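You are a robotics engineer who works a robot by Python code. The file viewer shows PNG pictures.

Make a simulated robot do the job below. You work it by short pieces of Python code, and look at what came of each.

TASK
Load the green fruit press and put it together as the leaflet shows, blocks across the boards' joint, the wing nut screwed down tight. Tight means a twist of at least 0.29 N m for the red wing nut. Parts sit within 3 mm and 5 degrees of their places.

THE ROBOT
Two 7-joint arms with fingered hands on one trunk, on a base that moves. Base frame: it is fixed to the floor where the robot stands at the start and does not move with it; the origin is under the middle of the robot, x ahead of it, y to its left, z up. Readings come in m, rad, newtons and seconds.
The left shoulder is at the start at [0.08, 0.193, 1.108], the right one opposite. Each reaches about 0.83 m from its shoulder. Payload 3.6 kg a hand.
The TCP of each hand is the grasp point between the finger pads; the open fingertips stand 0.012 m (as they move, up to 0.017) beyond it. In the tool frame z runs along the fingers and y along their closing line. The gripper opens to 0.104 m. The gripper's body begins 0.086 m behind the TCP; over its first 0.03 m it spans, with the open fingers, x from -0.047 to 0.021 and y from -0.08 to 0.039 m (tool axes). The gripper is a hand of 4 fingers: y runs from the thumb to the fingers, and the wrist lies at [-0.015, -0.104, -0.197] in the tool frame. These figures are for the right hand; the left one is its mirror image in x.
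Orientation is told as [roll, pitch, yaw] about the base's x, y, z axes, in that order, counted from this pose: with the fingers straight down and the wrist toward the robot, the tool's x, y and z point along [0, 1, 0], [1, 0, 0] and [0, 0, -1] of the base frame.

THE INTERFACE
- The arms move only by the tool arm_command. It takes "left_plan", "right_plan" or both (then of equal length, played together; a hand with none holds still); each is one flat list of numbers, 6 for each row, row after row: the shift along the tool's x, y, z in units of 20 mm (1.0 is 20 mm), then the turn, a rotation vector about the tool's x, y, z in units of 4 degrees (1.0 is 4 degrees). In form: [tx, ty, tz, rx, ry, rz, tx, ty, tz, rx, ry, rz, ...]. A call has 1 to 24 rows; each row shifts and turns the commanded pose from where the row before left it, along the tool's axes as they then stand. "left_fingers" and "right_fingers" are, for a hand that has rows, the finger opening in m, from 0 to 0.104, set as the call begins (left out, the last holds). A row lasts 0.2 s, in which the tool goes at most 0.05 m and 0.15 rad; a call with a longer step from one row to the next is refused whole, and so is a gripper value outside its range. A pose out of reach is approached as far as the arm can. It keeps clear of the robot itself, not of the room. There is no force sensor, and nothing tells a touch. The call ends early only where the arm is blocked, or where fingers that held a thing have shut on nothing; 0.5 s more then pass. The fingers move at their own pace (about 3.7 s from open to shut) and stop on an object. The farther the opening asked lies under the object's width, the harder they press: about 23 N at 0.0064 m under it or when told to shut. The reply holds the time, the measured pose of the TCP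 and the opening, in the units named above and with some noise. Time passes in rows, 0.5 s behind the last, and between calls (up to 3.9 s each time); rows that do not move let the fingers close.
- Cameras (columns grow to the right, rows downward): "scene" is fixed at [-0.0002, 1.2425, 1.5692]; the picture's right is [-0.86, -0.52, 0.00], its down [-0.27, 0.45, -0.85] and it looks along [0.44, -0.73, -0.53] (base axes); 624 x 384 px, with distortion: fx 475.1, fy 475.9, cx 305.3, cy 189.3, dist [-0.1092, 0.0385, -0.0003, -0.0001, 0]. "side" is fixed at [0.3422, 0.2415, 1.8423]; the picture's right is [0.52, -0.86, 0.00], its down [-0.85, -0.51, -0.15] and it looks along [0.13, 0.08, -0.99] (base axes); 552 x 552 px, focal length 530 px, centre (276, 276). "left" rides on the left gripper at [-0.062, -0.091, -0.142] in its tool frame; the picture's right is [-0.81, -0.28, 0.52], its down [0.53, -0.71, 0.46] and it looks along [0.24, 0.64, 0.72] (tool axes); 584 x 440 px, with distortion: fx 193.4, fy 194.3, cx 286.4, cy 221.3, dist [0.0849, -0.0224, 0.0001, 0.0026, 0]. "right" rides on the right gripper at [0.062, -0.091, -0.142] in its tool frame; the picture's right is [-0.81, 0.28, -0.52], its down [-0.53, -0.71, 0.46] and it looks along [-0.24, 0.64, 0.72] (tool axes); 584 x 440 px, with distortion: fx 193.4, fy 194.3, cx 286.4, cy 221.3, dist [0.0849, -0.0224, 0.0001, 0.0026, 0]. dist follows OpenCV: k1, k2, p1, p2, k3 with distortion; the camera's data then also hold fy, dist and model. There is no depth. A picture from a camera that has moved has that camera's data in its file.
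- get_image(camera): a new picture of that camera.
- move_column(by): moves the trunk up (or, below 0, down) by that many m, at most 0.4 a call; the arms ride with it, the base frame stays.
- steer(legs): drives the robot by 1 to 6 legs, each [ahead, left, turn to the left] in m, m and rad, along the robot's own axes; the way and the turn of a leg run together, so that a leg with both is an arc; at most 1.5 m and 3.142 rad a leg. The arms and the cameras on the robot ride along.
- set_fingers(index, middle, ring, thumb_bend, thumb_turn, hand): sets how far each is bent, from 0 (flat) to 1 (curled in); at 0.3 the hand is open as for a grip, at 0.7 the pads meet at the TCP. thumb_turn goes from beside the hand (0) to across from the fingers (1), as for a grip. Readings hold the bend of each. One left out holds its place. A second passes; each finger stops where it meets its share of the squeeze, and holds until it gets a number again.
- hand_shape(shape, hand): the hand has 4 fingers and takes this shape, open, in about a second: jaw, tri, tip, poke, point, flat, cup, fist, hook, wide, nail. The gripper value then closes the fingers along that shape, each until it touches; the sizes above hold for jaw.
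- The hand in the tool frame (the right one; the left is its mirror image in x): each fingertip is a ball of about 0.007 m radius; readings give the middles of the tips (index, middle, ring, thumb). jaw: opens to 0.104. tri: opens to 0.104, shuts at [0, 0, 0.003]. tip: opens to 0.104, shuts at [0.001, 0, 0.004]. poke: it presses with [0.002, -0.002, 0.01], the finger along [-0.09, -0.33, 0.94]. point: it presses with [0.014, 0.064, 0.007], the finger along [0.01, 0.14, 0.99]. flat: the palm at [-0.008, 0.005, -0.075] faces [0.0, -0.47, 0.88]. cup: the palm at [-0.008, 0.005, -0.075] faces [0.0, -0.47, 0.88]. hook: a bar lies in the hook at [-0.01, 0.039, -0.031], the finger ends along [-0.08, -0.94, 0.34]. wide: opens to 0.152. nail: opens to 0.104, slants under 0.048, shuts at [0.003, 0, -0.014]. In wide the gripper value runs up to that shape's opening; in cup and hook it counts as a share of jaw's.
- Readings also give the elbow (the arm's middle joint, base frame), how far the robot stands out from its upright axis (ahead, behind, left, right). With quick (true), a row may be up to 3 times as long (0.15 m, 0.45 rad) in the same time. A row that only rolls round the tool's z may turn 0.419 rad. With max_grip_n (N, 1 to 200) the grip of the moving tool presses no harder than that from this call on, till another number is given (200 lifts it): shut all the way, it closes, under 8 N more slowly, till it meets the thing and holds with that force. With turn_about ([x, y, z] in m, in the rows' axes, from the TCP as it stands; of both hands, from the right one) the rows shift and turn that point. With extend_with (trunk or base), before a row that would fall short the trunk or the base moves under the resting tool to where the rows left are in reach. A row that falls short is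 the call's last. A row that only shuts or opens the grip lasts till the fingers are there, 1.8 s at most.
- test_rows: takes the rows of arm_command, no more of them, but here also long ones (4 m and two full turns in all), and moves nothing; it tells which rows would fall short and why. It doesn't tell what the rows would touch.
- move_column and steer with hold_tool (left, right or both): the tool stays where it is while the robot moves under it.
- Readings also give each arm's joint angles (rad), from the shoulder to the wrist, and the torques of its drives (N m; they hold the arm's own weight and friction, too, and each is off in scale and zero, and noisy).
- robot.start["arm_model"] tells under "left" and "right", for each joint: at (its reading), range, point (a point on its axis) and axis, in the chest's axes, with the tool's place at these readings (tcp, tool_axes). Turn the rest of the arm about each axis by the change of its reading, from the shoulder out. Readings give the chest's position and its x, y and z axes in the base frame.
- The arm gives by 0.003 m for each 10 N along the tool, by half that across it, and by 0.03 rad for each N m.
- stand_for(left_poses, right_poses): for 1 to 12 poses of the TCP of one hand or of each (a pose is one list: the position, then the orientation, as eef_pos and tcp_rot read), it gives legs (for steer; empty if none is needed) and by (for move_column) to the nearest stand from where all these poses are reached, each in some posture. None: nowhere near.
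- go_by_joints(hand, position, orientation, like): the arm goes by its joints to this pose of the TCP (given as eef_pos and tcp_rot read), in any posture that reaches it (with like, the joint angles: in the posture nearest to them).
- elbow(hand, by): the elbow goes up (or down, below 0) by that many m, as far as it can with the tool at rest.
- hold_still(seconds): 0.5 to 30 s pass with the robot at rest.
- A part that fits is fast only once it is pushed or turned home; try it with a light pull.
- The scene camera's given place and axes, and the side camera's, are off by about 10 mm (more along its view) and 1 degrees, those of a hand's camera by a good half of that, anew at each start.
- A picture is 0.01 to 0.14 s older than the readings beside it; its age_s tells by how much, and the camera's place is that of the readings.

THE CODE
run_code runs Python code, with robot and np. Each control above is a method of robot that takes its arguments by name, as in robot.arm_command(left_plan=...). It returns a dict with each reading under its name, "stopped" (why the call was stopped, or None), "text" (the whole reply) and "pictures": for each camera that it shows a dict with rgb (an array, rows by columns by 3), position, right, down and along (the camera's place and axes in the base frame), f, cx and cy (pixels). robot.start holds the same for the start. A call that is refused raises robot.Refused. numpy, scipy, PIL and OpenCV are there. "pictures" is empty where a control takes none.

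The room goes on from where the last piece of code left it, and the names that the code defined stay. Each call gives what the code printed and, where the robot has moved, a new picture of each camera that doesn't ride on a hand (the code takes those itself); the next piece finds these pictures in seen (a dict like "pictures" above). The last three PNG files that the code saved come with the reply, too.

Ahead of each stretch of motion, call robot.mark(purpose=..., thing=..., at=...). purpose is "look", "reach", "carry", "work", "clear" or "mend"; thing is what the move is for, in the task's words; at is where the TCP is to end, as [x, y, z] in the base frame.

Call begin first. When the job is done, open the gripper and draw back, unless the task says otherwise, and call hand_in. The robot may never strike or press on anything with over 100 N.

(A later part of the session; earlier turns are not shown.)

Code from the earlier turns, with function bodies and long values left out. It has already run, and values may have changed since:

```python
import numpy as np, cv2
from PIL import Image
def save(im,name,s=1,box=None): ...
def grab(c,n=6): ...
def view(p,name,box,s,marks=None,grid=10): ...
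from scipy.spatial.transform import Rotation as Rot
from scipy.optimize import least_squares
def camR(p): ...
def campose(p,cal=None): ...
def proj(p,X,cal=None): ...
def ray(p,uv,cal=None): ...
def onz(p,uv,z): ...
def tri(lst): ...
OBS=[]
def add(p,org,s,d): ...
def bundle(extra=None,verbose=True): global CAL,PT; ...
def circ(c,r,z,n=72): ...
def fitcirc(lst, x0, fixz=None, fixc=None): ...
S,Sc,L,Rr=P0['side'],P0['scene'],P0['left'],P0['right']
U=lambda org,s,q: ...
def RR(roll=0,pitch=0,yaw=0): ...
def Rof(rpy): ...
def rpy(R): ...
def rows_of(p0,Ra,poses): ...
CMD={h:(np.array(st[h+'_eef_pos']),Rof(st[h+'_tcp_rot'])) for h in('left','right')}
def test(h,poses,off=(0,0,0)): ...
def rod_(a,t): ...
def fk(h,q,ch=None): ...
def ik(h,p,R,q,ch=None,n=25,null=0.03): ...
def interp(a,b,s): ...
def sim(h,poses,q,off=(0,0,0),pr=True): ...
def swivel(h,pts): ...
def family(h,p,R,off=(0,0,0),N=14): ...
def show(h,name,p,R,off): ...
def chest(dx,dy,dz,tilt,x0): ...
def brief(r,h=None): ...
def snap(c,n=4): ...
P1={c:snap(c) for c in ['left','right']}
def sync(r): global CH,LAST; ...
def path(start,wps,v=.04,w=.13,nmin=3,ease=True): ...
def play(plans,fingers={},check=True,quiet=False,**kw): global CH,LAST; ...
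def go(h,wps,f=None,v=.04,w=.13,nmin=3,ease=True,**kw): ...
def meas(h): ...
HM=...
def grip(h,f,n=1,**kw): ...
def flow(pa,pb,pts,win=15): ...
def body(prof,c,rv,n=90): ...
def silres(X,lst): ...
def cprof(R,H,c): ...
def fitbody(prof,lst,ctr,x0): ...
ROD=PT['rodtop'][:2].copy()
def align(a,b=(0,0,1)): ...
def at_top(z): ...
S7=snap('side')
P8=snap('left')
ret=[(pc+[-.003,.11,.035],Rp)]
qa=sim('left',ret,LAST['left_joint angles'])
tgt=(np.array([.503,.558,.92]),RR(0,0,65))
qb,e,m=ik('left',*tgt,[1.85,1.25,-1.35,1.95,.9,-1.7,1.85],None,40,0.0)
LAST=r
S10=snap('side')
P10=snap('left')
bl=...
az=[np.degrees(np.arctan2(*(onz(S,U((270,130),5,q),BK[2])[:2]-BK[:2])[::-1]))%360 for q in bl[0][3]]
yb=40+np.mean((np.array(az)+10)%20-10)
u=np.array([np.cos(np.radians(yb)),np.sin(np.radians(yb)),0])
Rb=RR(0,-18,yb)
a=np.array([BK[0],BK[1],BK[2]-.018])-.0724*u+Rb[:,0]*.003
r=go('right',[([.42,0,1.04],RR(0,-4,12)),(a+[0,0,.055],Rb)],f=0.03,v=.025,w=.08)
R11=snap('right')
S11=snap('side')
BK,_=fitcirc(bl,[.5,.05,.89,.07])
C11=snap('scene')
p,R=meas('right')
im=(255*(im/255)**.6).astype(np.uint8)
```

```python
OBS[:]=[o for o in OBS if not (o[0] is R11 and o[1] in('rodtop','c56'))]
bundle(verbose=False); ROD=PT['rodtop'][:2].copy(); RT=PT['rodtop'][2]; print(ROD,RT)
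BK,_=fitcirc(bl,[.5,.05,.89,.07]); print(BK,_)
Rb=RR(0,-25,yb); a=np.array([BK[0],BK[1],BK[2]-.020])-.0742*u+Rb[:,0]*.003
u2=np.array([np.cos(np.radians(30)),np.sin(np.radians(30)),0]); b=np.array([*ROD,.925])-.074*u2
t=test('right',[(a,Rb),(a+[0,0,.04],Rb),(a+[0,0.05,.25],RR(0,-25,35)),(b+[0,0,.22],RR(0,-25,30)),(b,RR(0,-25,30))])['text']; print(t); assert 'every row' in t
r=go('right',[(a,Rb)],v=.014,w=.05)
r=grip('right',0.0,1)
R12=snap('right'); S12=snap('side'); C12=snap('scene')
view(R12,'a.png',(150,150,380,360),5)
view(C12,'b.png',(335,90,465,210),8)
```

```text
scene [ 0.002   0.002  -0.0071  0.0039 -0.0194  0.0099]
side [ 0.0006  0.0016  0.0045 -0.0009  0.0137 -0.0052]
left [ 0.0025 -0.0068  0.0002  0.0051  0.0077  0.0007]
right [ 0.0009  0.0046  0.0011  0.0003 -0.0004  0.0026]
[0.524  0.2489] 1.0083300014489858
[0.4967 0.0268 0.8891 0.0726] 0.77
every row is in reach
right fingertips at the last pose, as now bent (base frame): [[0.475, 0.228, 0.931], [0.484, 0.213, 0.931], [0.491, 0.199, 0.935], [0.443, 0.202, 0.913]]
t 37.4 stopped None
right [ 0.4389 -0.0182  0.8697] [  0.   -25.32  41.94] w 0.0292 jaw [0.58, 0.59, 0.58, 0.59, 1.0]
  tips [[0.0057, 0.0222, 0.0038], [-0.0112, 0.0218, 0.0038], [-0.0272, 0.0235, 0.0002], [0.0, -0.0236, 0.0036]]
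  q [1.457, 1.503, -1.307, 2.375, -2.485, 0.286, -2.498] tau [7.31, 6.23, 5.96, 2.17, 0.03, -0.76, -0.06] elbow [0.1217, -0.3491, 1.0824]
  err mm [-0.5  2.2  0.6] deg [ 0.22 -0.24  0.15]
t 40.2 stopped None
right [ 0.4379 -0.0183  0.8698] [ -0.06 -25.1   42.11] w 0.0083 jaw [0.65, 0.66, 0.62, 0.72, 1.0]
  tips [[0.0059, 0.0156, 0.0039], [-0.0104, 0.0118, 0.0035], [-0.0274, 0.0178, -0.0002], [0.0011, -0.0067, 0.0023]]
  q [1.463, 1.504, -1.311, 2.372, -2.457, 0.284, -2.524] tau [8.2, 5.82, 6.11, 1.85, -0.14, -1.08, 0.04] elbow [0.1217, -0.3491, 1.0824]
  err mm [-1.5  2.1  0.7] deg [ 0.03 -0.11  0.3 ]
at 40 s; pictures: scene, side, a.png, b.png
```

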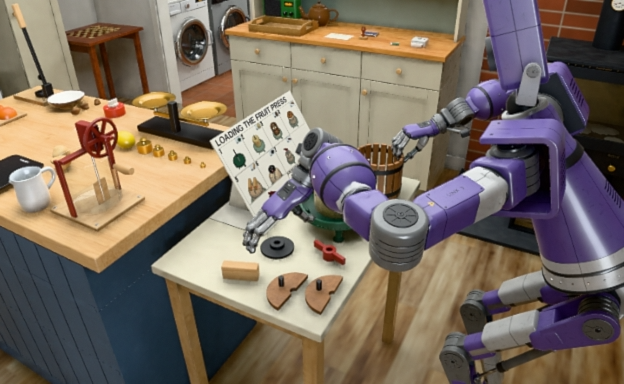

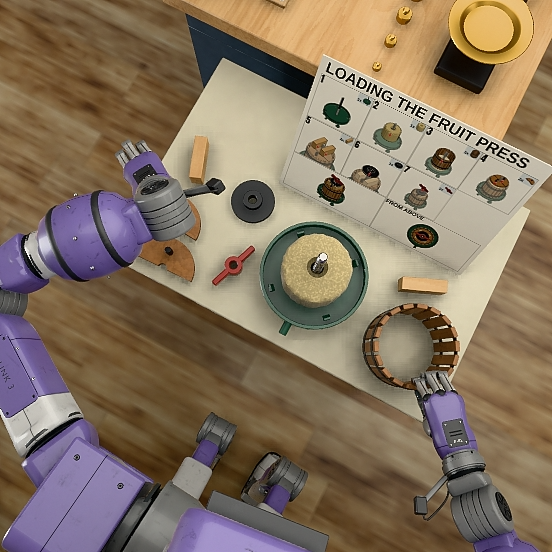

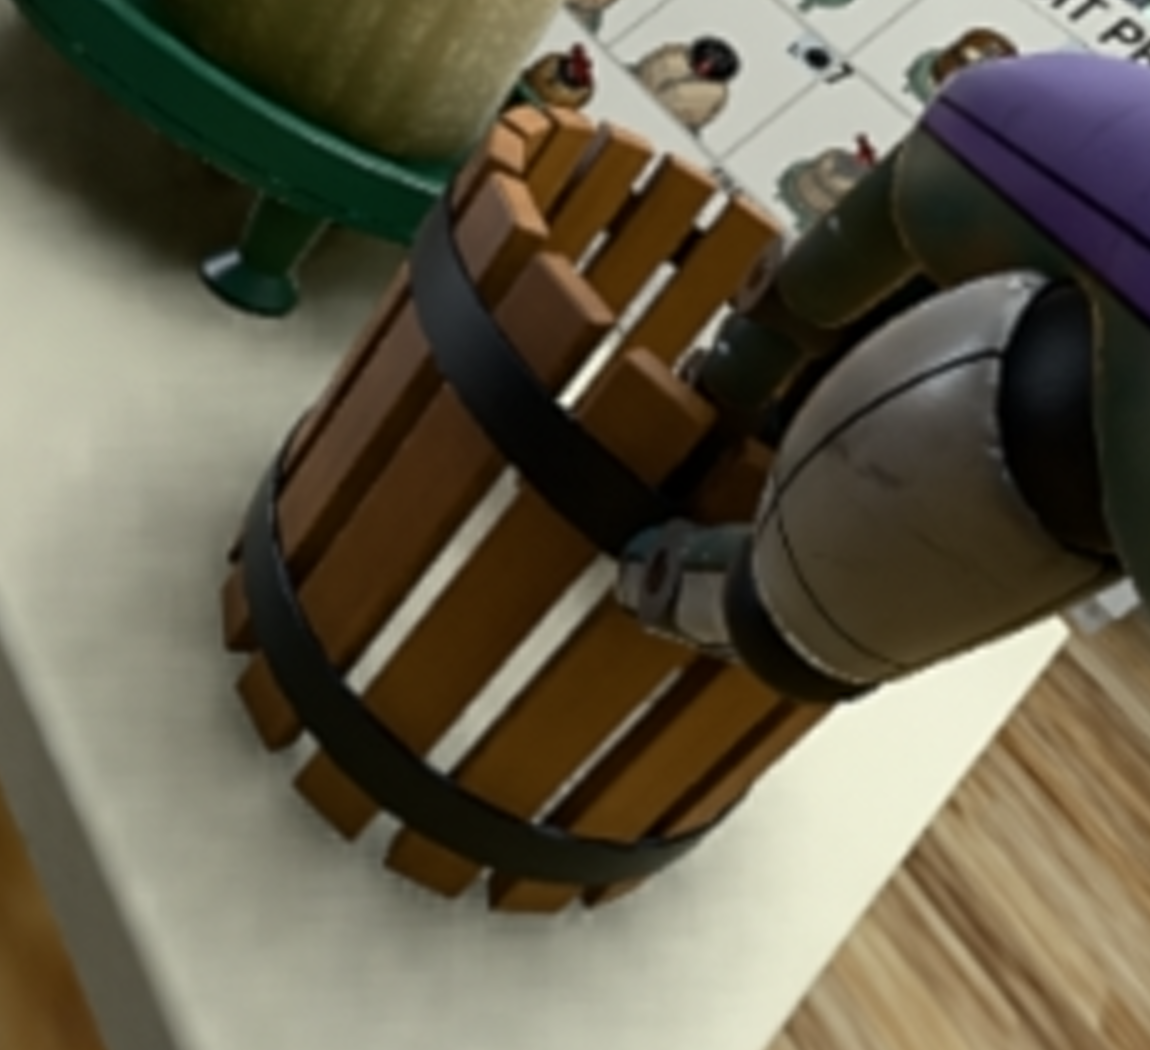

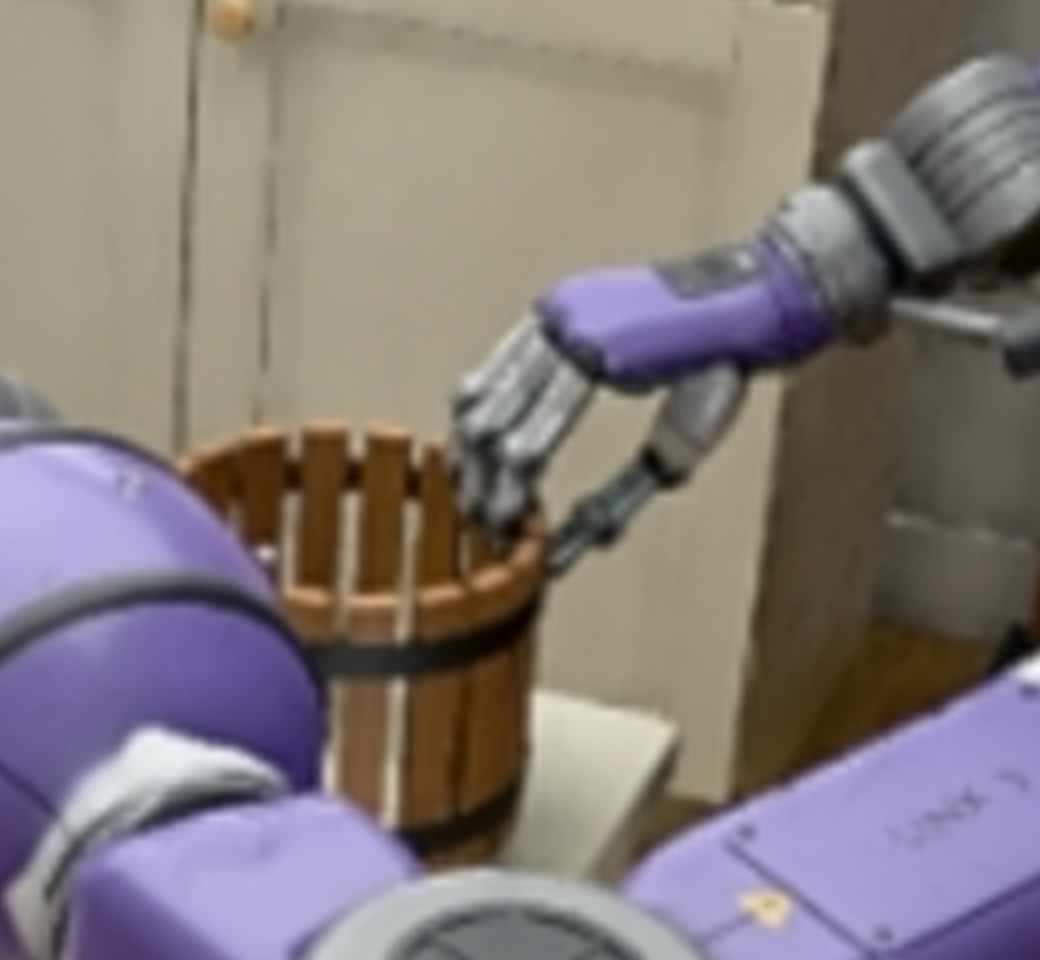

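```python
G12=meas('right')
robot.mark(purpose='carry',thing='basket',at=[float(x) for x in b])
r=go('right',[(a+[0,0,.045],Rb)],v=.012)
R13=snap('right'); S13=snap('side'); C13=snap('scene')
view(R13,'a.png',(150,150,380,360),5)
view(C13,'b.png',(335,90,465,210),8)
view(S13,'c.png',(340,280,490,430),7)
```

```text
t 41.7 stopped None
right [ 0.4383 -0.021   0.9134] [  0.   -25.04  41.88] w 0.0081 jaw [0.64, 0.66, 0.63, 0.72, 1.0]
  tips [[0.0074, 0.0148, 0.0034], [-0.0115, 0.0126, 0.0034], [-0.0278, 0.0172, -0.0002], [0.0024, -0.006, 0.0017]]
  q [1.555, 1.552, -1.241, 2.419, -2.143, 0.363, -2.716] tau [9.48, 4.0, 8.09, 1.64, -0.19, -1.98, -0.06] elbow [0.115, -0.352, 1.0964]
  err mm [-1.1 -0.6 -0.7] deg [ 0.03 -0.03  0.1 ]
at 42 s; pictures: scene, side, a.png, b.png, c.png
```

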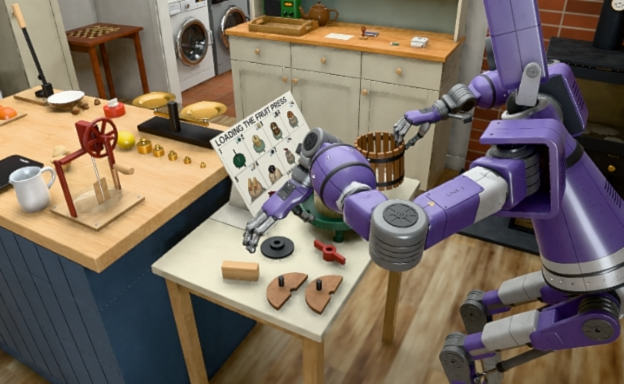

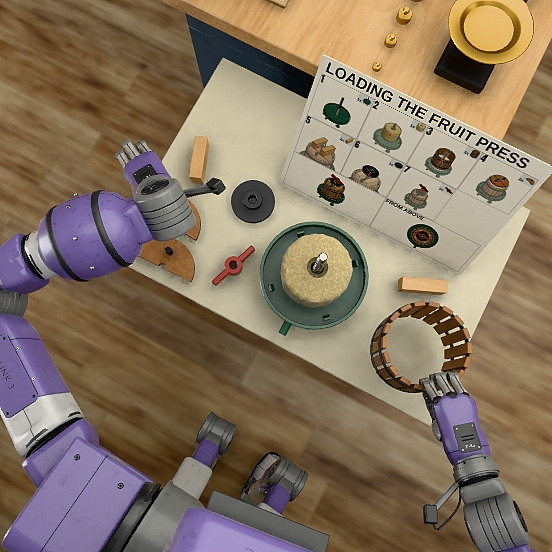

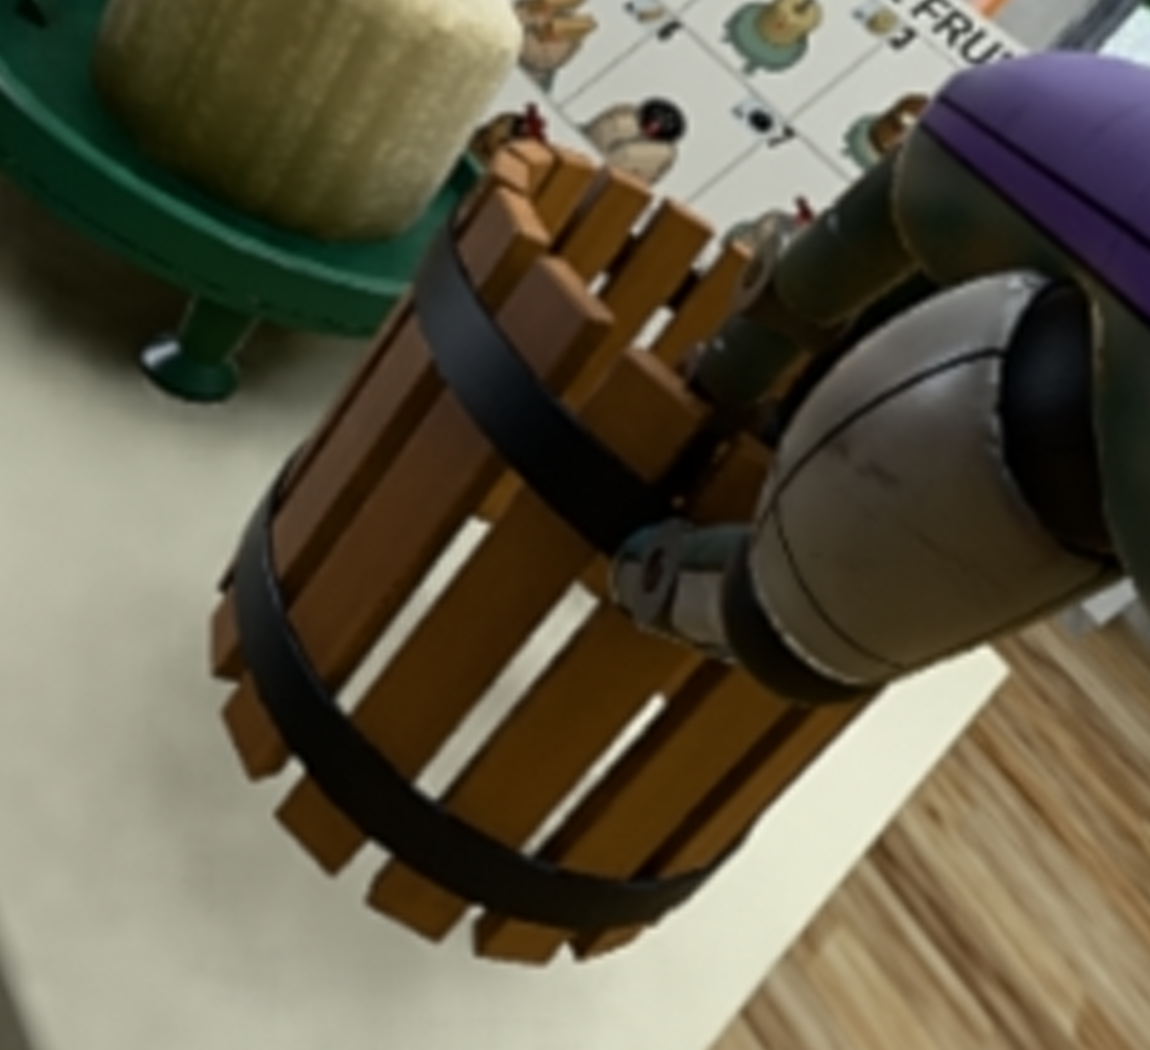

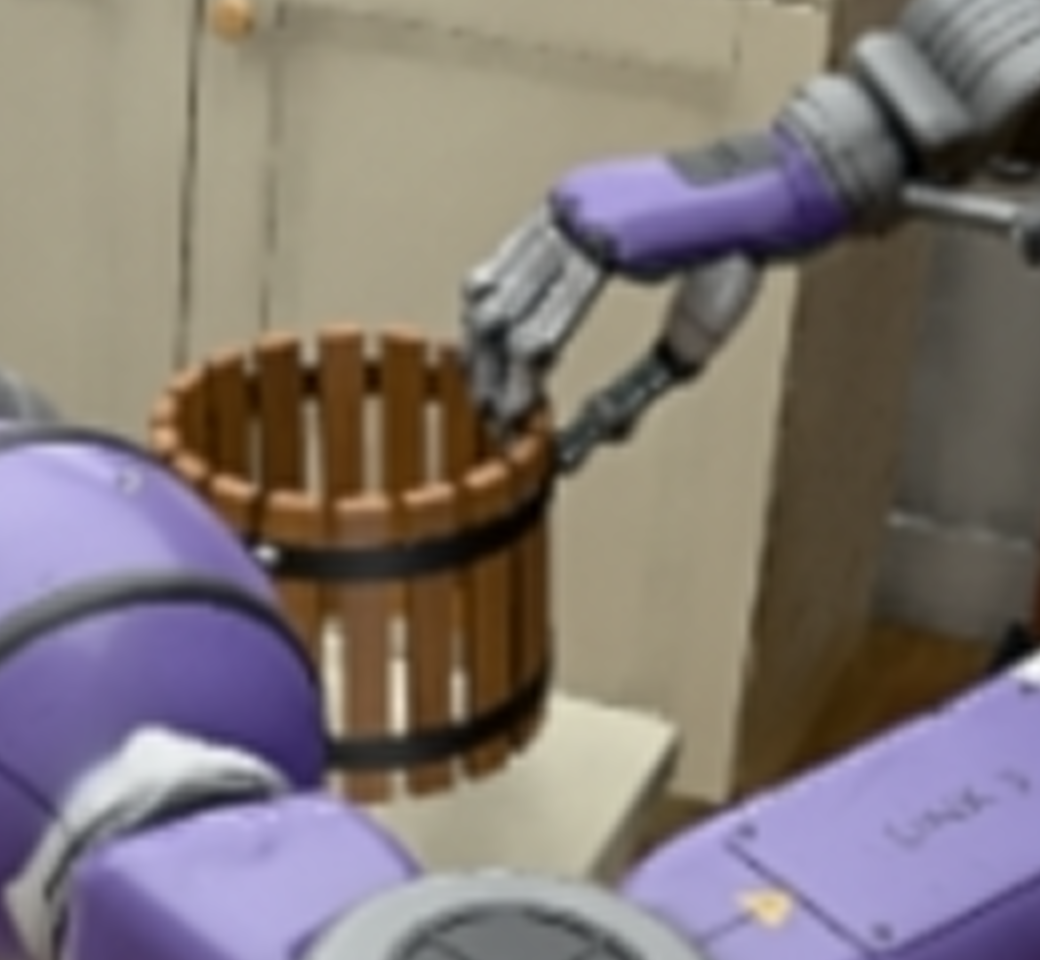

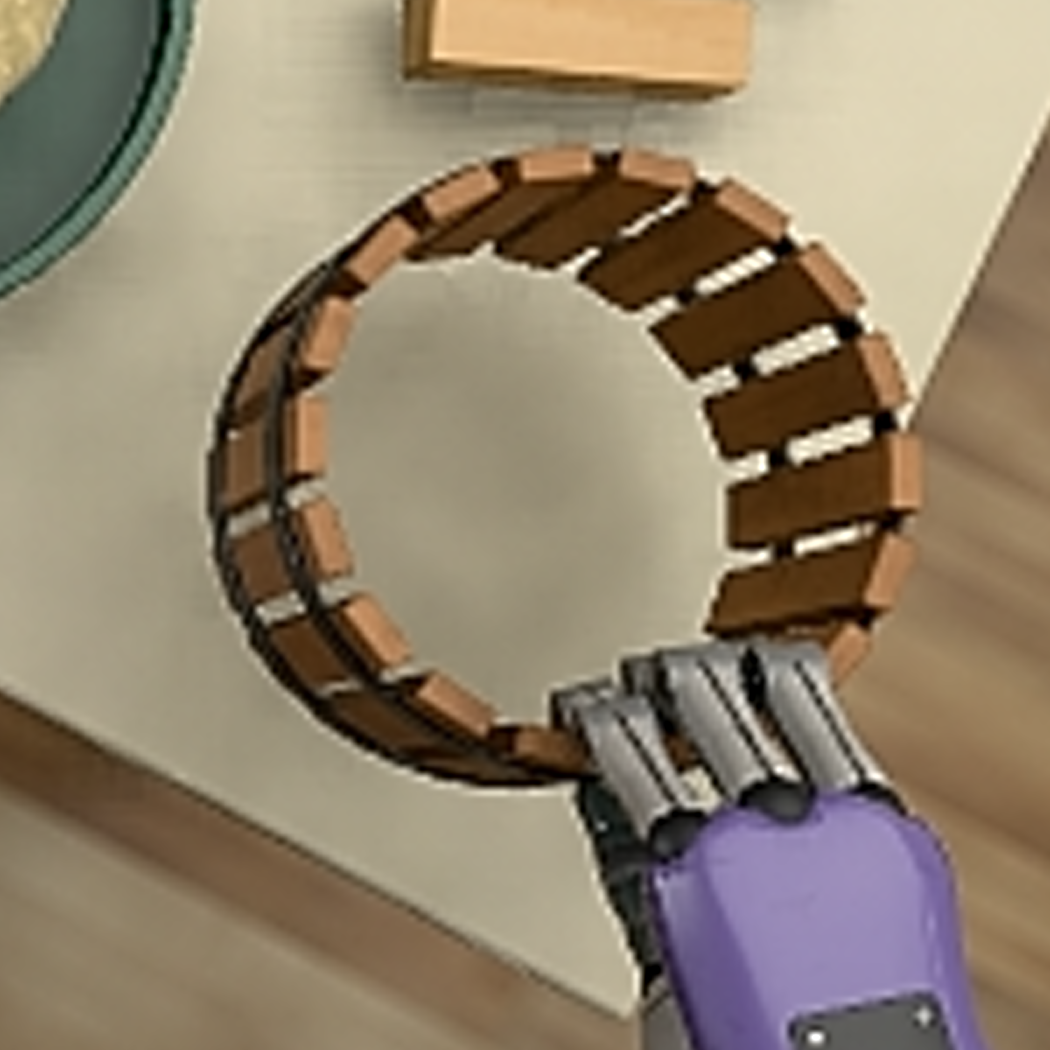

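```python
def cres(p,X,Q):
    C=proj(p,X); n=len(C); r=[]
    for q in Q:
        i=np.argmin(((C-q)**2).sum(1)); t=C[(i+1)%n]-C[i-1]; t/=np.linalg.norm(t); r.append(t[0]*(q-C[i])[1]-t[1]*(q-C[i])[0])
    return r
def fitrings(lst,x0):
    def f(x):
        r=[]
        for p,org,s,(rr,zz),pts in lst: r+=cres(p,body([(rr,zz)],x[:3],x[3:],1440),np.array(org)+np.array(pts)/s)
        return np.array(r)
    s=least_squares(f,x0,x_scale=.01); ax=Rot.from_rotvec([*s.x[3:],0]).apply([0,0,1])
    print('top',s.x[:3],'axis',ax,'tilt',np.degrees(np.linalg.norm(s.x[3:])).round(1),'res',s.fun.round(1)); return s.x[:3],ax
TM,BI,BO=(.0726,0),(.069,-.132),(.0765,-.132)
c12,a12=fitrings([(R12,(150,150),5,TM,[(672,384),(577,287),(522,205),(507,147),(530,122),(575,118),(630,138),(690,173),(757,215)]),(R12,(150,150),5,BO,[(255,718),(323,812),(421,880),(527,910)])],[.497,.027,.889,0,0])
c13,a13=fitrings([(R13,(150,150),5,TM,[(667,382),(577,289),(525,218),(580,162),(630,180),(688,215)]),(R13,(150,150),5,BO,[(238,745),(305,846),(405,922),(513,958)]),
 (S13,(340,280),7,TM,[(308,436),(328,335),(381,249),(462,194),(555,164),(657,169),(752,208),(830,279),(884,372),(904,472),(892,571),(325,538),(375,633),(453,705)]),(S13,(340,280),7,BI,[(727,515),(709,428),(667,353),(598,291),(714,603)]),
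 (C13,(335,90),8,TM,[(362,503),(427,493),(296,500),(485,475),(233,487),(340,333),(404,336)])],[.497,.027,.93,0,0])
p,R=meas('right'); ct=R.T@(c13-p); Rl=align(a13)@R; print(np.degrees(rpy(Rl)))
Rq=Rot.from_euler('z',-12,degrees=True).as_matrix()@Rl
pq=np.array([*ROD,RT+.132+.02])-Rq@ct
wp=[([.443,.0,1.06],Rot.from_euler('z',-5,degrees=True).as_matrix()@Rl),([.45,.07,pq[2]+.003],Rot.from_euler('z',-9,degrees=True).as_matrix()@Rl),(pq,Rq)]
print(pq,test('right',wp+[(pq-[0,0,.215],Rq)])['text'])
```

```text
top [0.5027 0.0253 0.8862] axis [0.0005 0.0068 1.    ] tilt 0.4 res [ 0.1  0.  -0.1  0.2 -0.2  0.6  0.3 -0.5 -0.2 -0.2 -0.  -0.2  0.3]
top [0.503  0.0201 0.9265] axis [0.0545 0.0601 0.9967] tilt 4.7 res [ 0.3 -0.7 -1.  -1.3 -0.7 -1.1 -1.5 -1.  -0.7 -0.1  0.2 -0.1 -0.2 -1.  -0.7 -0.6 -0.5 -0.7 -0.5 -0.2  0.4  0.3  0.7  0.8 -0.2 -0.5 -0.3 -0.1  0.2  0.1 -0.
 -0.   0.2  0.  -1.  -1.1]
[  0.5498 -29.6679  41.6304]
[0.4532 0.2229 1.1412] right hand would fall short: row 4 (row 4: joint 5 at its end (1 is at the shoulder); short by 0.013 m and 0.017 rad; another posture of the arm reaches the last pose; with extend_with the robot looks for a place from which the rows are in reach)
right fingertips at the last pose, as now bent (base frame): [[0.462, 0.236, 0.931], [0.469, 0.219, 0.929], [0.48, 0.206, 0.935], [0.448, 0.222, 0.922]]
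at 42 s; pictures: scene, side
```

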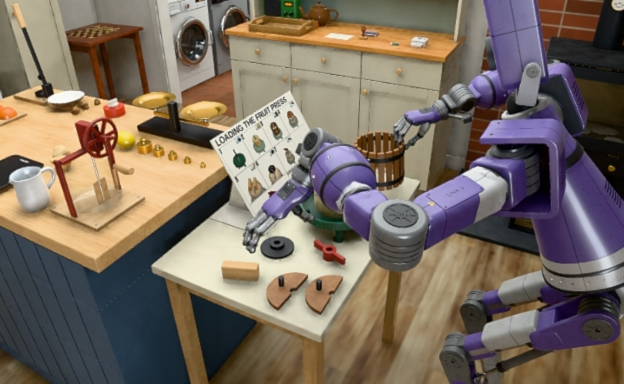

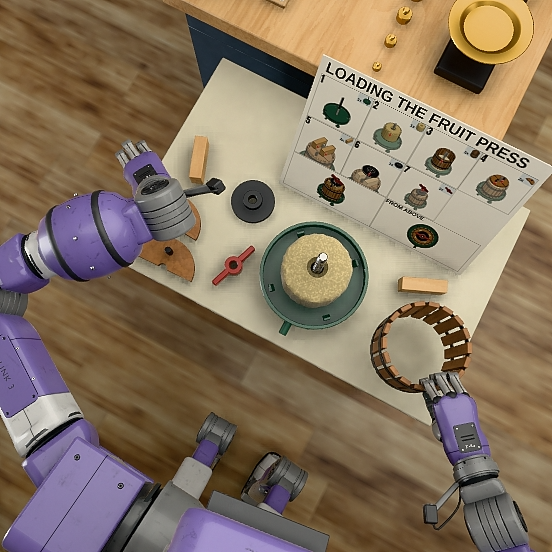

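```python
LP=np.array([PT[k] for k in ['iBL','iBR','r3L','r3R','c56','c67','c34','s4','s7','bm','fa']]); lc=LP.mean(0); nrm=np.linalg.svd(LP-lc)[2][2]; nrm*=np.sign(nrm[2])
lu=np.cross([0,0,1],nrm); lu/=np.linalg.norm(lu); lv=np.cross(nrm,lu); print(lu,lv,[(k,((PT[k]-PT['iBL'])@np.c_[lu,lv]).round(4)) for k in ['iBR','r3L','c56','c67','fa']])
def rect(p,u0,v0,w,h,res=.0001):
    uu,vv=np.meshgrid(u0+np.arange(int(round(w/res)))*res,v0+h-np.arange(int(round(h/res)))*res)
    m=proj(p,PT['iBL']+uu[...,None]*lu+vv[...,None]*lv).astype(np.float32)
    return cv2.remap(p['rgb'],m[...,0],m[...,1],cv2.INTER_LANCZOS4)
fa=(PT['fa']-PT['iBL'])@np.c_[lu,lv]
ims=[rect(p,fa[0]-.036,fa[1]-.036,.072,.072,.00015) for p in (S,L,Rr)]
Image.fromarray(np.hstack(ims)).save('a.png')
ims=[rect(p,0,.085,.2,.09,.00015) for p in (S,P8,P1['left'])]
Image.fromarray(np.vstack(ims)).save('b.png')
for dy in (0,5,10,15,20):
    Rq=Rot.from_euler('z',dy,degrees=True).as_matrix()@Rl; pq=np.array([*ROD,RT+.132+.02])-Rq@ct
    wp=[([.445,.01,1.06],Rot.from_euler('z',-2,degrees=True).as_matrix()@Rl),([.455,.08,pq[2]+.003],Rl),(pq,Rq)]
    print(dy,test('right',wp+[(pq-[0,0,.215],Rq)])['text'].split('\n')[0])
```

```text
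[ 0.0606 -0.9982  0.    ] [0.4923 0.0299 0.8699] [('iBR', array([ 0.4057, -0.0008])), ('r3L', array([0.0016, 0.0871])), ('c56', array([0.1007, 0.1762])), ('c67', array([0.201 , 0.1757])), ('fa', array([0.304 , 0.0414]))]
0 every row is in reach
5 every row is in reach
10 every row is in reach
15 every row is in reach
20 every row is in reach
at 42 s; pictures: scene, side, a.png, b.png
```

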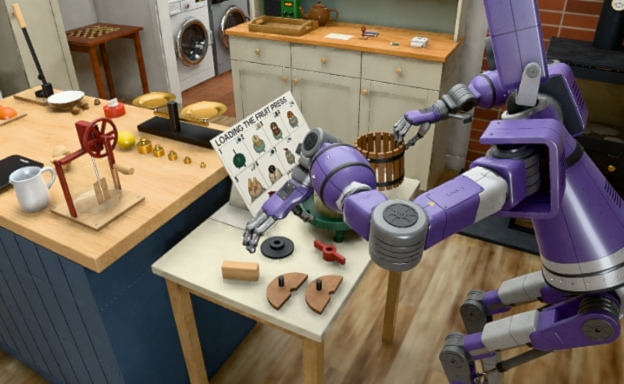

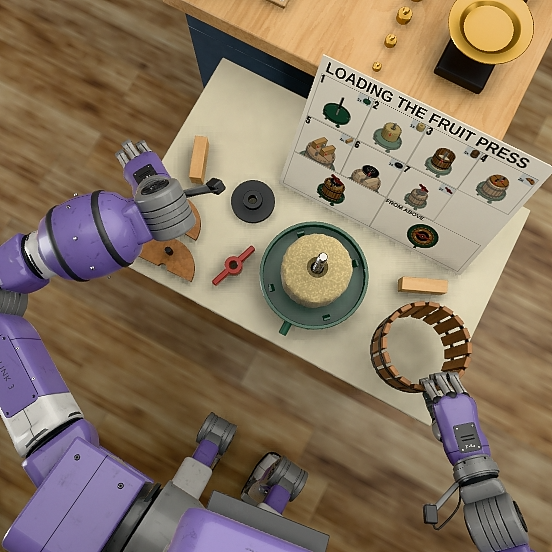

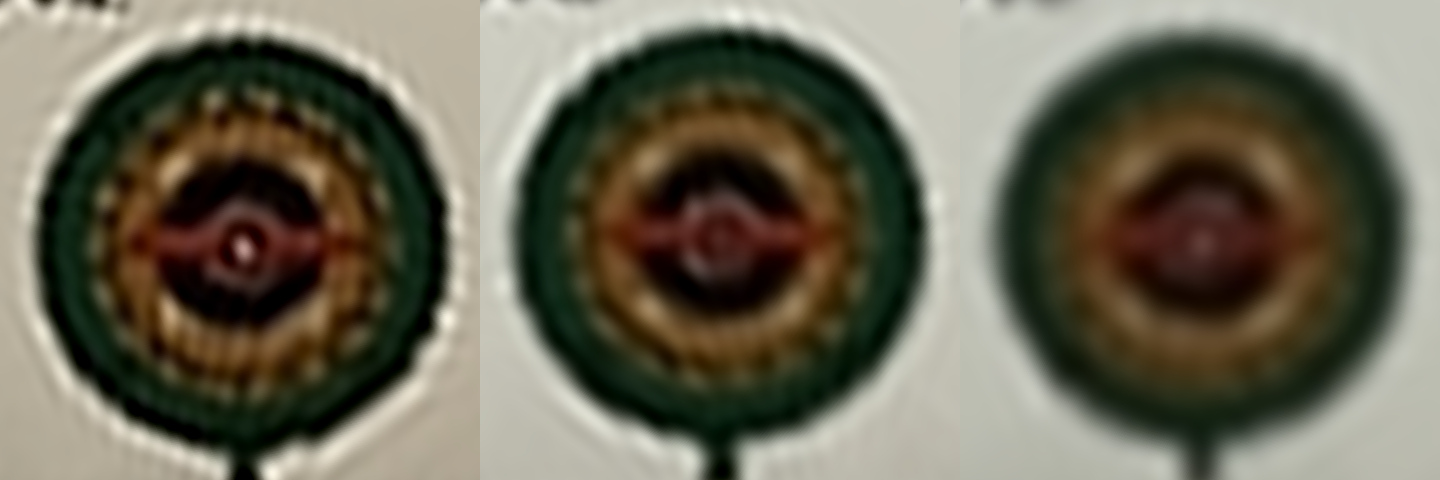

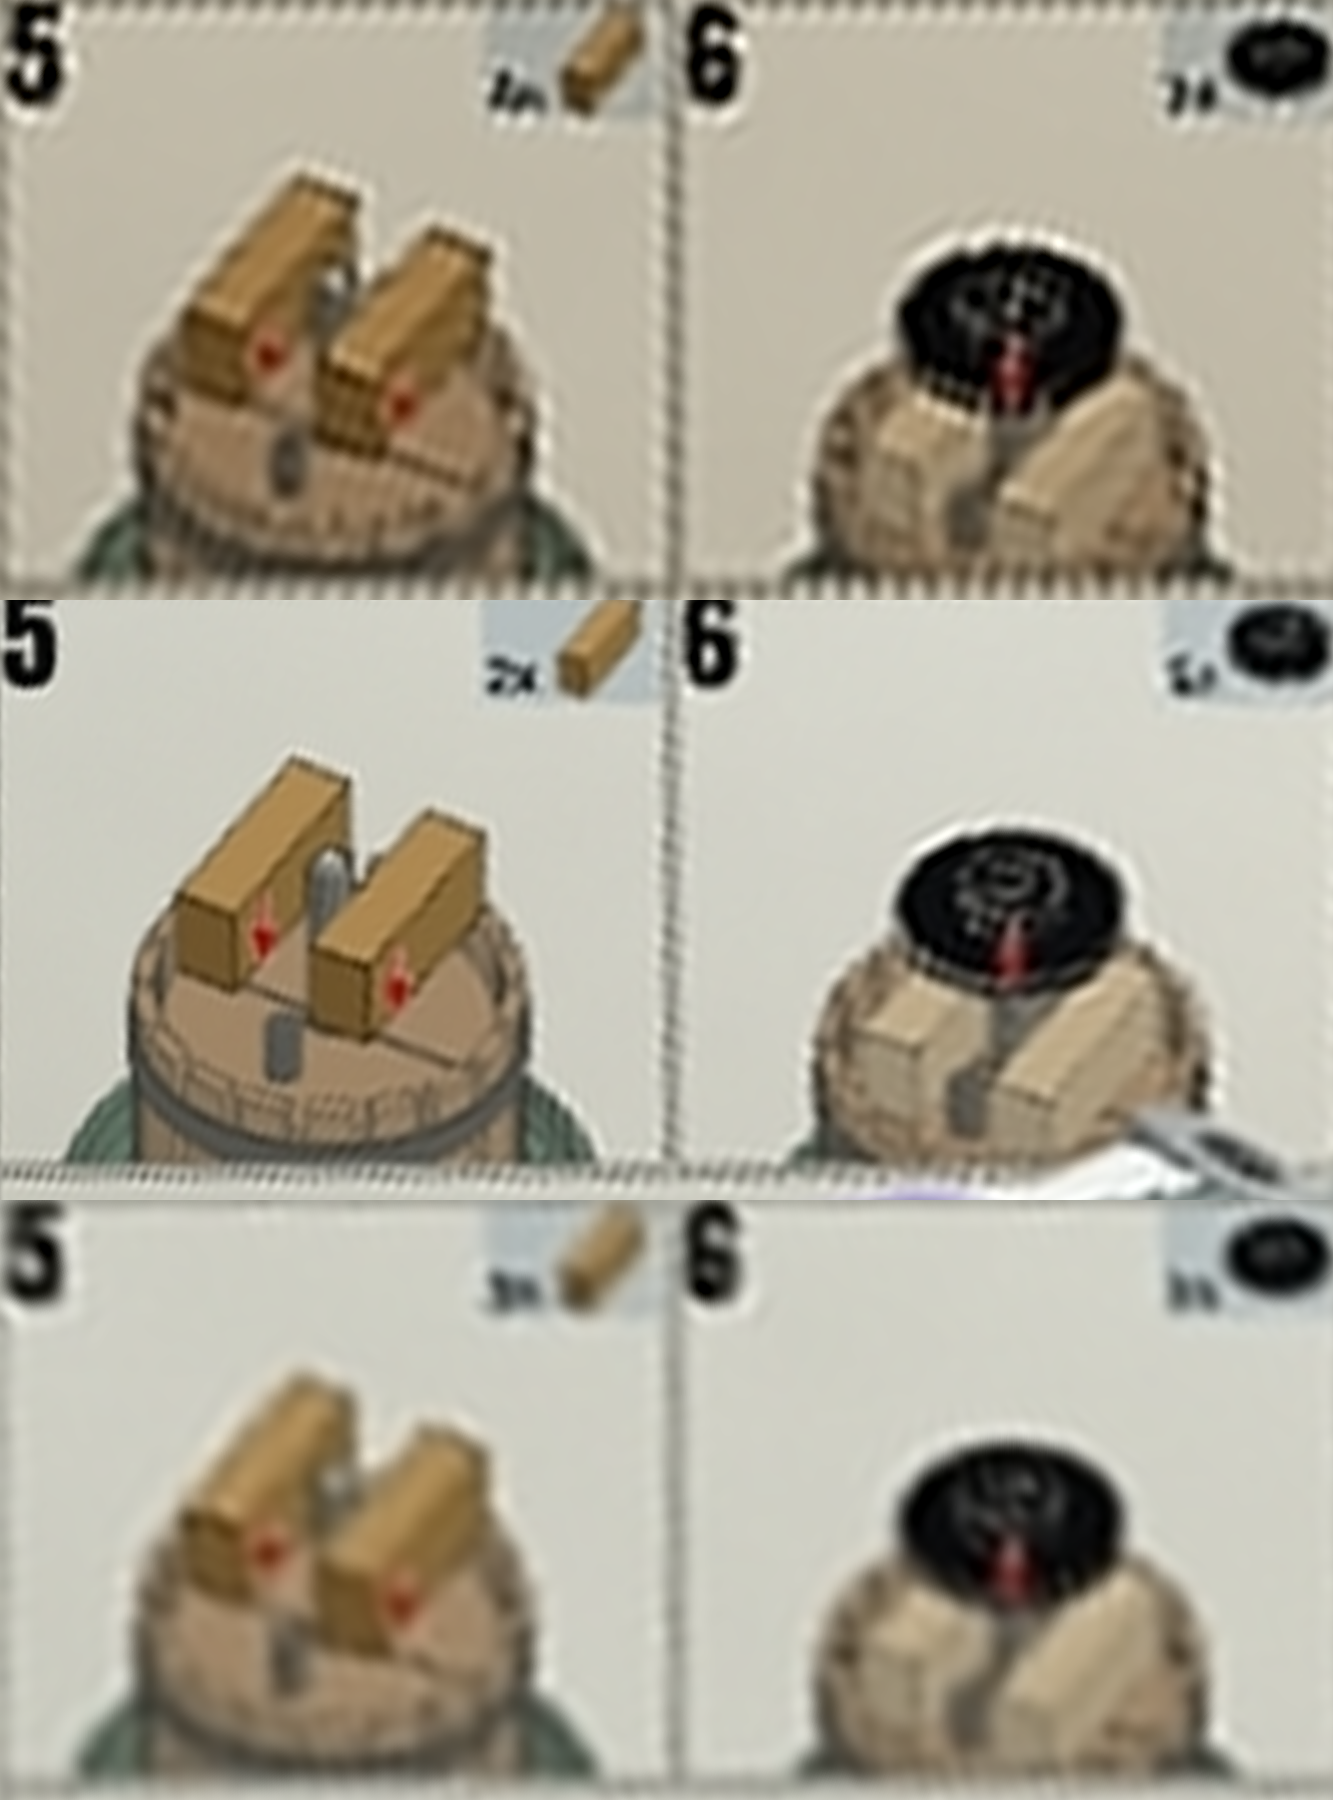

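```python
Rq=Rot.from_euler('z',14.5,degrees=True).as_matrix()@Rl; pq=np.array([*ROD,RT+.132+.02])-Rq@ct
wp=[([.445,.01,1.06],Rot.from_euler('z',-2,degrees=True).as_matrix()@Rl),([.457,.08,pq[2]+.002],Rl),(pq+[-.002,-.008,0],Rq),(pq-[0,0,.04],Rq),(pq-[0,0,.095],Rq)]
pl=path(CMD['right'],wp,v=.027,w=.07); print(len(pl))
for p,R in pl:
    c=p+R@ct; print((c-[*ROD,RT+.132]).round(3),end=' ')
r=play({'right':pl})
R14=snap('right'); S14=snap('side'); C14=snap('scene')
view(R14,'a.png',(130,150,380,400),5)
view(S14,'c.png',(245,180,395,340),7)
```

```text
20
[-0.02  -0.229 -0.202] [-0.019 -0.228 -0.181] [-0.018 -0.225 -0.154] [-0.017 -0.221 -0.128] [-0.016 -0.214 -0.102] [-0.015 -0.207 -0.077] [-0.013 -0.198 -0.053] [-0.011 -0.186 -0.03 ] [-0.009 -0.172 -0.009] [-0.007 -0.155  0.01 ] [-0.004 -0.132  0.022] [-0.002 -0.104  0.022] [-0.002 -0.075  0.022] [-0.002 -0.048  0.021] [-0.003 -0.02   0.021] [-0.001 -0.003  0.007] [-0.    -0.    -0.019] [ 0.     0.    -0.044] [ 0.     0.    -0.065] [ 0.     0.    -0.075] t 46.5 stopped None
right [0.4719 0.1932 1.0471] [  0.29 -29.91  56.09] w 0.0086 jaw [0.65, 0.66, 0.62, 0.72, 1.0]
  tips [[0.0073, 0.0151, 0.0026], [-0.0115, 0.0126, 0.0034], [-0.0275, 0.0169, 0.0012], [-0.0005, -0.0076, 0.0024]]
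  q [1.955, 0.778, -1.15, 2.25, -2.077, 0.848, -2.52] tau [16.29, -0.1, 8.91, -0.38, -0.96, -1.95, 0.03] elbow [0.3185, -0.2399, 1.0791]
  err mm [-0.3 -0.9  0.9] deg [ 0.07 -0.32 -0.17]
at 47 s; pictures: scene, side, a.png, c.png
```

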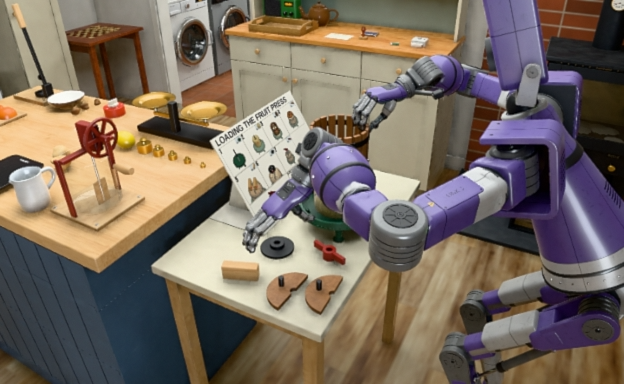

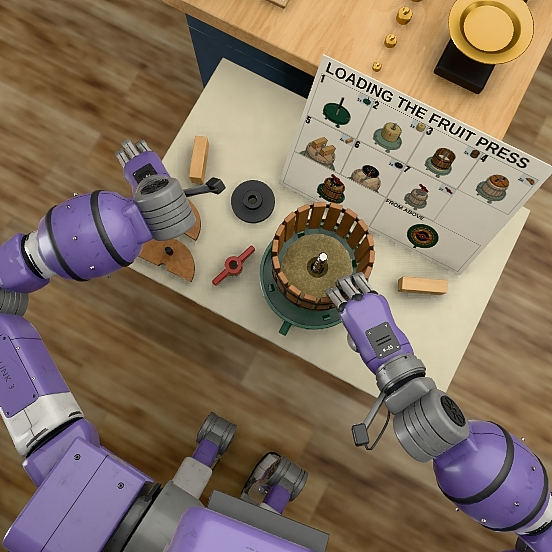

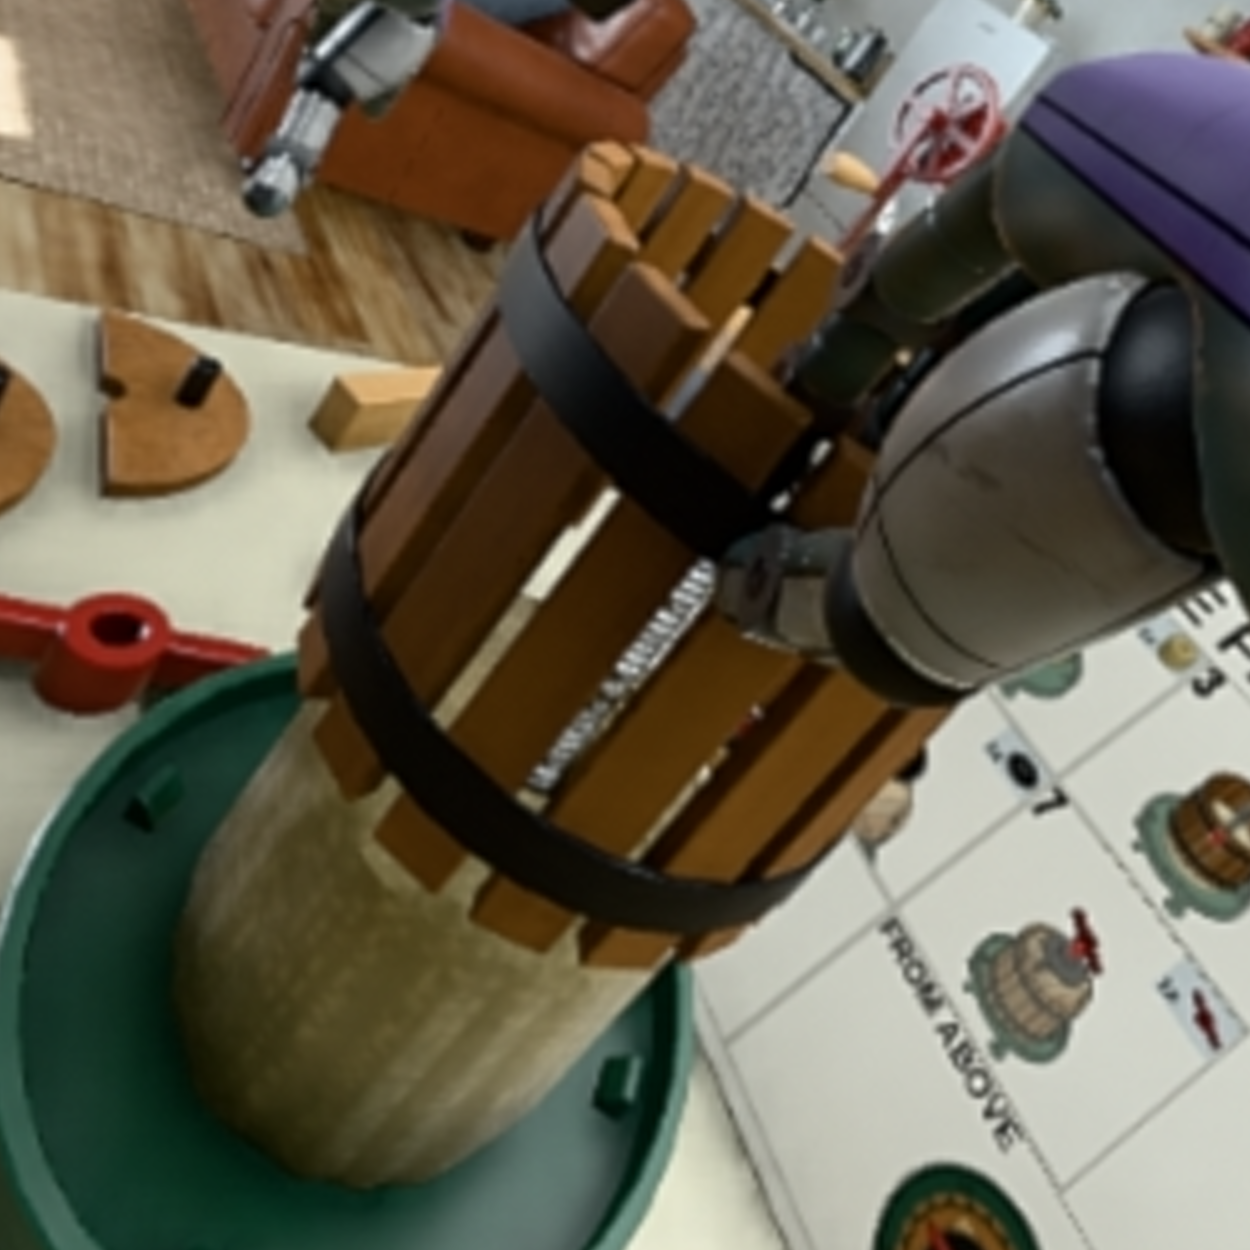

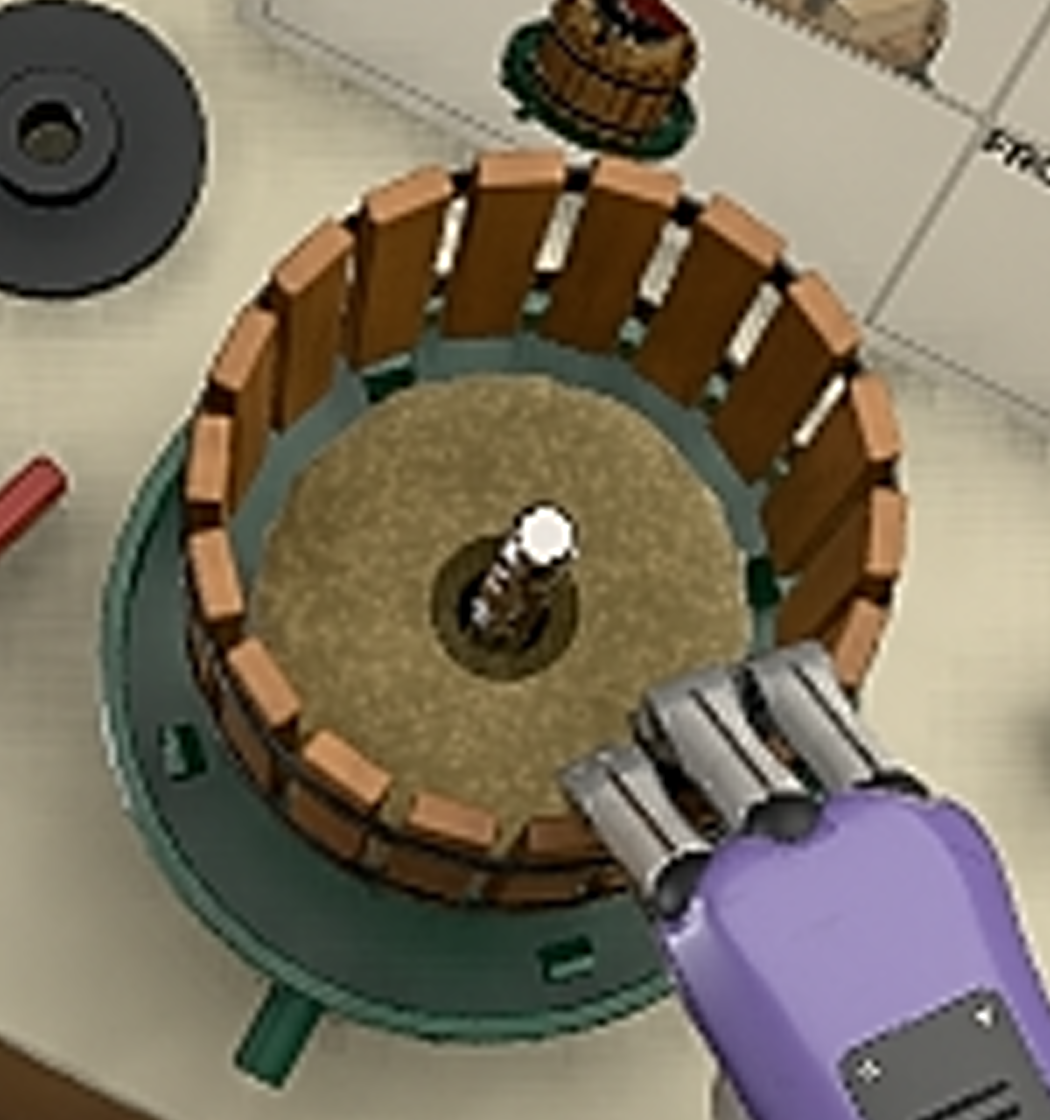

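```python
add(R14,(130,150),5,dict(nut=(119,626),k1=(207,366),b1L=(104,311),b1R=(108,482),c67=(1057,778),bm=(730,1046),s7=(1063,1191)))
bundle(verbose=False); ROD=PT['rodtop'][:2].copy(); RT=PT['rodtop'][2]; print(ROD,RT)
print([ (k,np.round(proj(p,PT[k])-uv,1)) for p,k,uv in OBS if p is R14])
l14=[(R14,(130,150),5,TM,[(668,296),(611,221),(657,163),(708,180),(766,214)]),(R14,(130,150),5,BO,[(331,768),(405,865),(508,935),(621,966)]),
 (S14,(245,180),7,TM,[(208,460),(244,350),(313,259),(408,196),(521,169),(636,181),(740,232),(823,314),(874,418),(886,535),(216,577),(265,684),(347,769),(453,818)]),(S14,(245,180),7,BI,[(480,335),(580,345),(670,387),(738,452),(388,354),(310,407)])]
c14,a14=fitrings(l14,[*ROD,1.065,0,0]); print('bottom',c14-a14*.132)
c14s,a14s=fitrings(l14[2:],[*ROD,1.065,0,0]); print('bottom',c14s-a14s*.132)
print(np.mean([(np.degrees(np.arctan2(*(onz(S14,U((245,180),7,q),c14[2])[:2]-c14[:2])[::-1]))-3)%20+3 for q in l14[2][4]]))
```

```text
scene [ 0.0033  0.0021 -0.0052  0.0038 -0.0212  0.01  ]
side [ 0.0031  0.0015  0.0063 -0.0001  0.0114 -0.006 ]
left [ 0.0029 -0.0077  0.0005  0.0037  0.0059  0.0006]
right [ 0.0004  0.0028  0.005   0.0018 -0.0029  0.0017]
[0.5249 0.2489] 1.0080186264681235
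[('nut', array([-0.3, -1. ])), ('k1', array([-0. , -1.7])), ('b1L', array([-0.7, -0.9])), ('b1R', array([-0.1, -0.4])), ('c67', array([-0.3, -1.1])), ('bm', array([-0.2, -0.2])), ('s7', array([ 0.3, -0.1]))]
top [0.521  0.2532 1.0642] axis [-0.014   0.029   0.9995] tilt 1.8 res [ 0.2 -1.  -1.9 -1.3 -2.  -1.6 -1.8 -1.8 -1.4 -0.5 -1.2 -1.3 -1.2 -1.2 -1.1 -1.2 -1.  -0.5  0.1 -0.3 -0.1  0.3  0.2 -0.7 -0.9 -0.7 -0.2  0.   0.1]
bottom [0.5228 0.2494 0.9323]
top [0.5214 0.2523 1.0577] axis [-0.0151  0.019   0.9997] tilt 1.4 res [ 0.2 -0.2 -0.2  0.   0.1  0.1 -0.2 -0.2  0.   0.2  0.1 -0.   0.1 -0.3 -0.3 -0.3 -0.1  0.5  0.3  0.3]
bottom [0.5234 0.2498 0.9257]
15.087671672236096
at 47 s; pictures: none, as the robot has not moved
```

```python
TM,BI,BO=(.0718,0),(.068,-.131),(.0755,-.131)
c14,a14=fitrings(l14,[*ROD,1.065,0,0]); print('bottom',c14-a14*.131)
p,R=meas('right'); ct=R.T@(c14-p); Rq=Rot.from_euler('z',-2,degrees=True).as_matrix()@align(a14)@R
def bk_top(z): return np.array([*ROD,z])-Rq@ct
r=go('right',[(bk_top(1.05),Rq),(bk_top(1.03),Rq),(bk_top(.956),Rq)],v=.014)
R15=snap('right'); S15=snap('side')
view(R15,'a.png',(130,150,380,400),5)
view(S15,'c.png',(250,205,380,335),8,marks=proj(S15,circ(ROD,.0718,.956,54)))
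```

```text
top [0.521  0.2532 1.0642] axis [-0.014   0.029   0.9995] tilt 1.8 res [ 0.2 -1.  -1.9 -1.3 -2.  -1.6 -1.8 -1.8 -1.4 -0.5 -1.2 -1.3 -1.2 -1.2 -1.1 -1.2 -1.  -0.5  0.1 -0.3 -0.1  0.3  0.2 -0.7 -0.9 -0.7 -0.2  0.   0.1]
bottom [0.5228 0.2494 0.9333]
t 48.9 stopped None
right [0.4735 0.1912 0.9385] [  2.29 -30.88  53.4 ] w 0.0081 jaw [0.64, 0.66, 0.64, 0.72, 1.0]
  tips [[0.005, 0.0153, 0.0039], [-0.01, 0.0121, 0.0042], [-0.0268, 0.0151, 0.0], [-0.0003, -0.006, 0.0024]]
  q [1.642, 0.808, -1.22, 2.262, -2.435, 0.702, -2.471] tau [14.48, 1.49, 8.78, 2.89, -0.91, -1.97, 0.01] elbow [0.2943, -0.2466, 1.0031]
  err mm [-0.   0.1  0.7] deg [0.12 0.07 0.32]
at 49 s; pictures: scene, side, a.png, c.png
```

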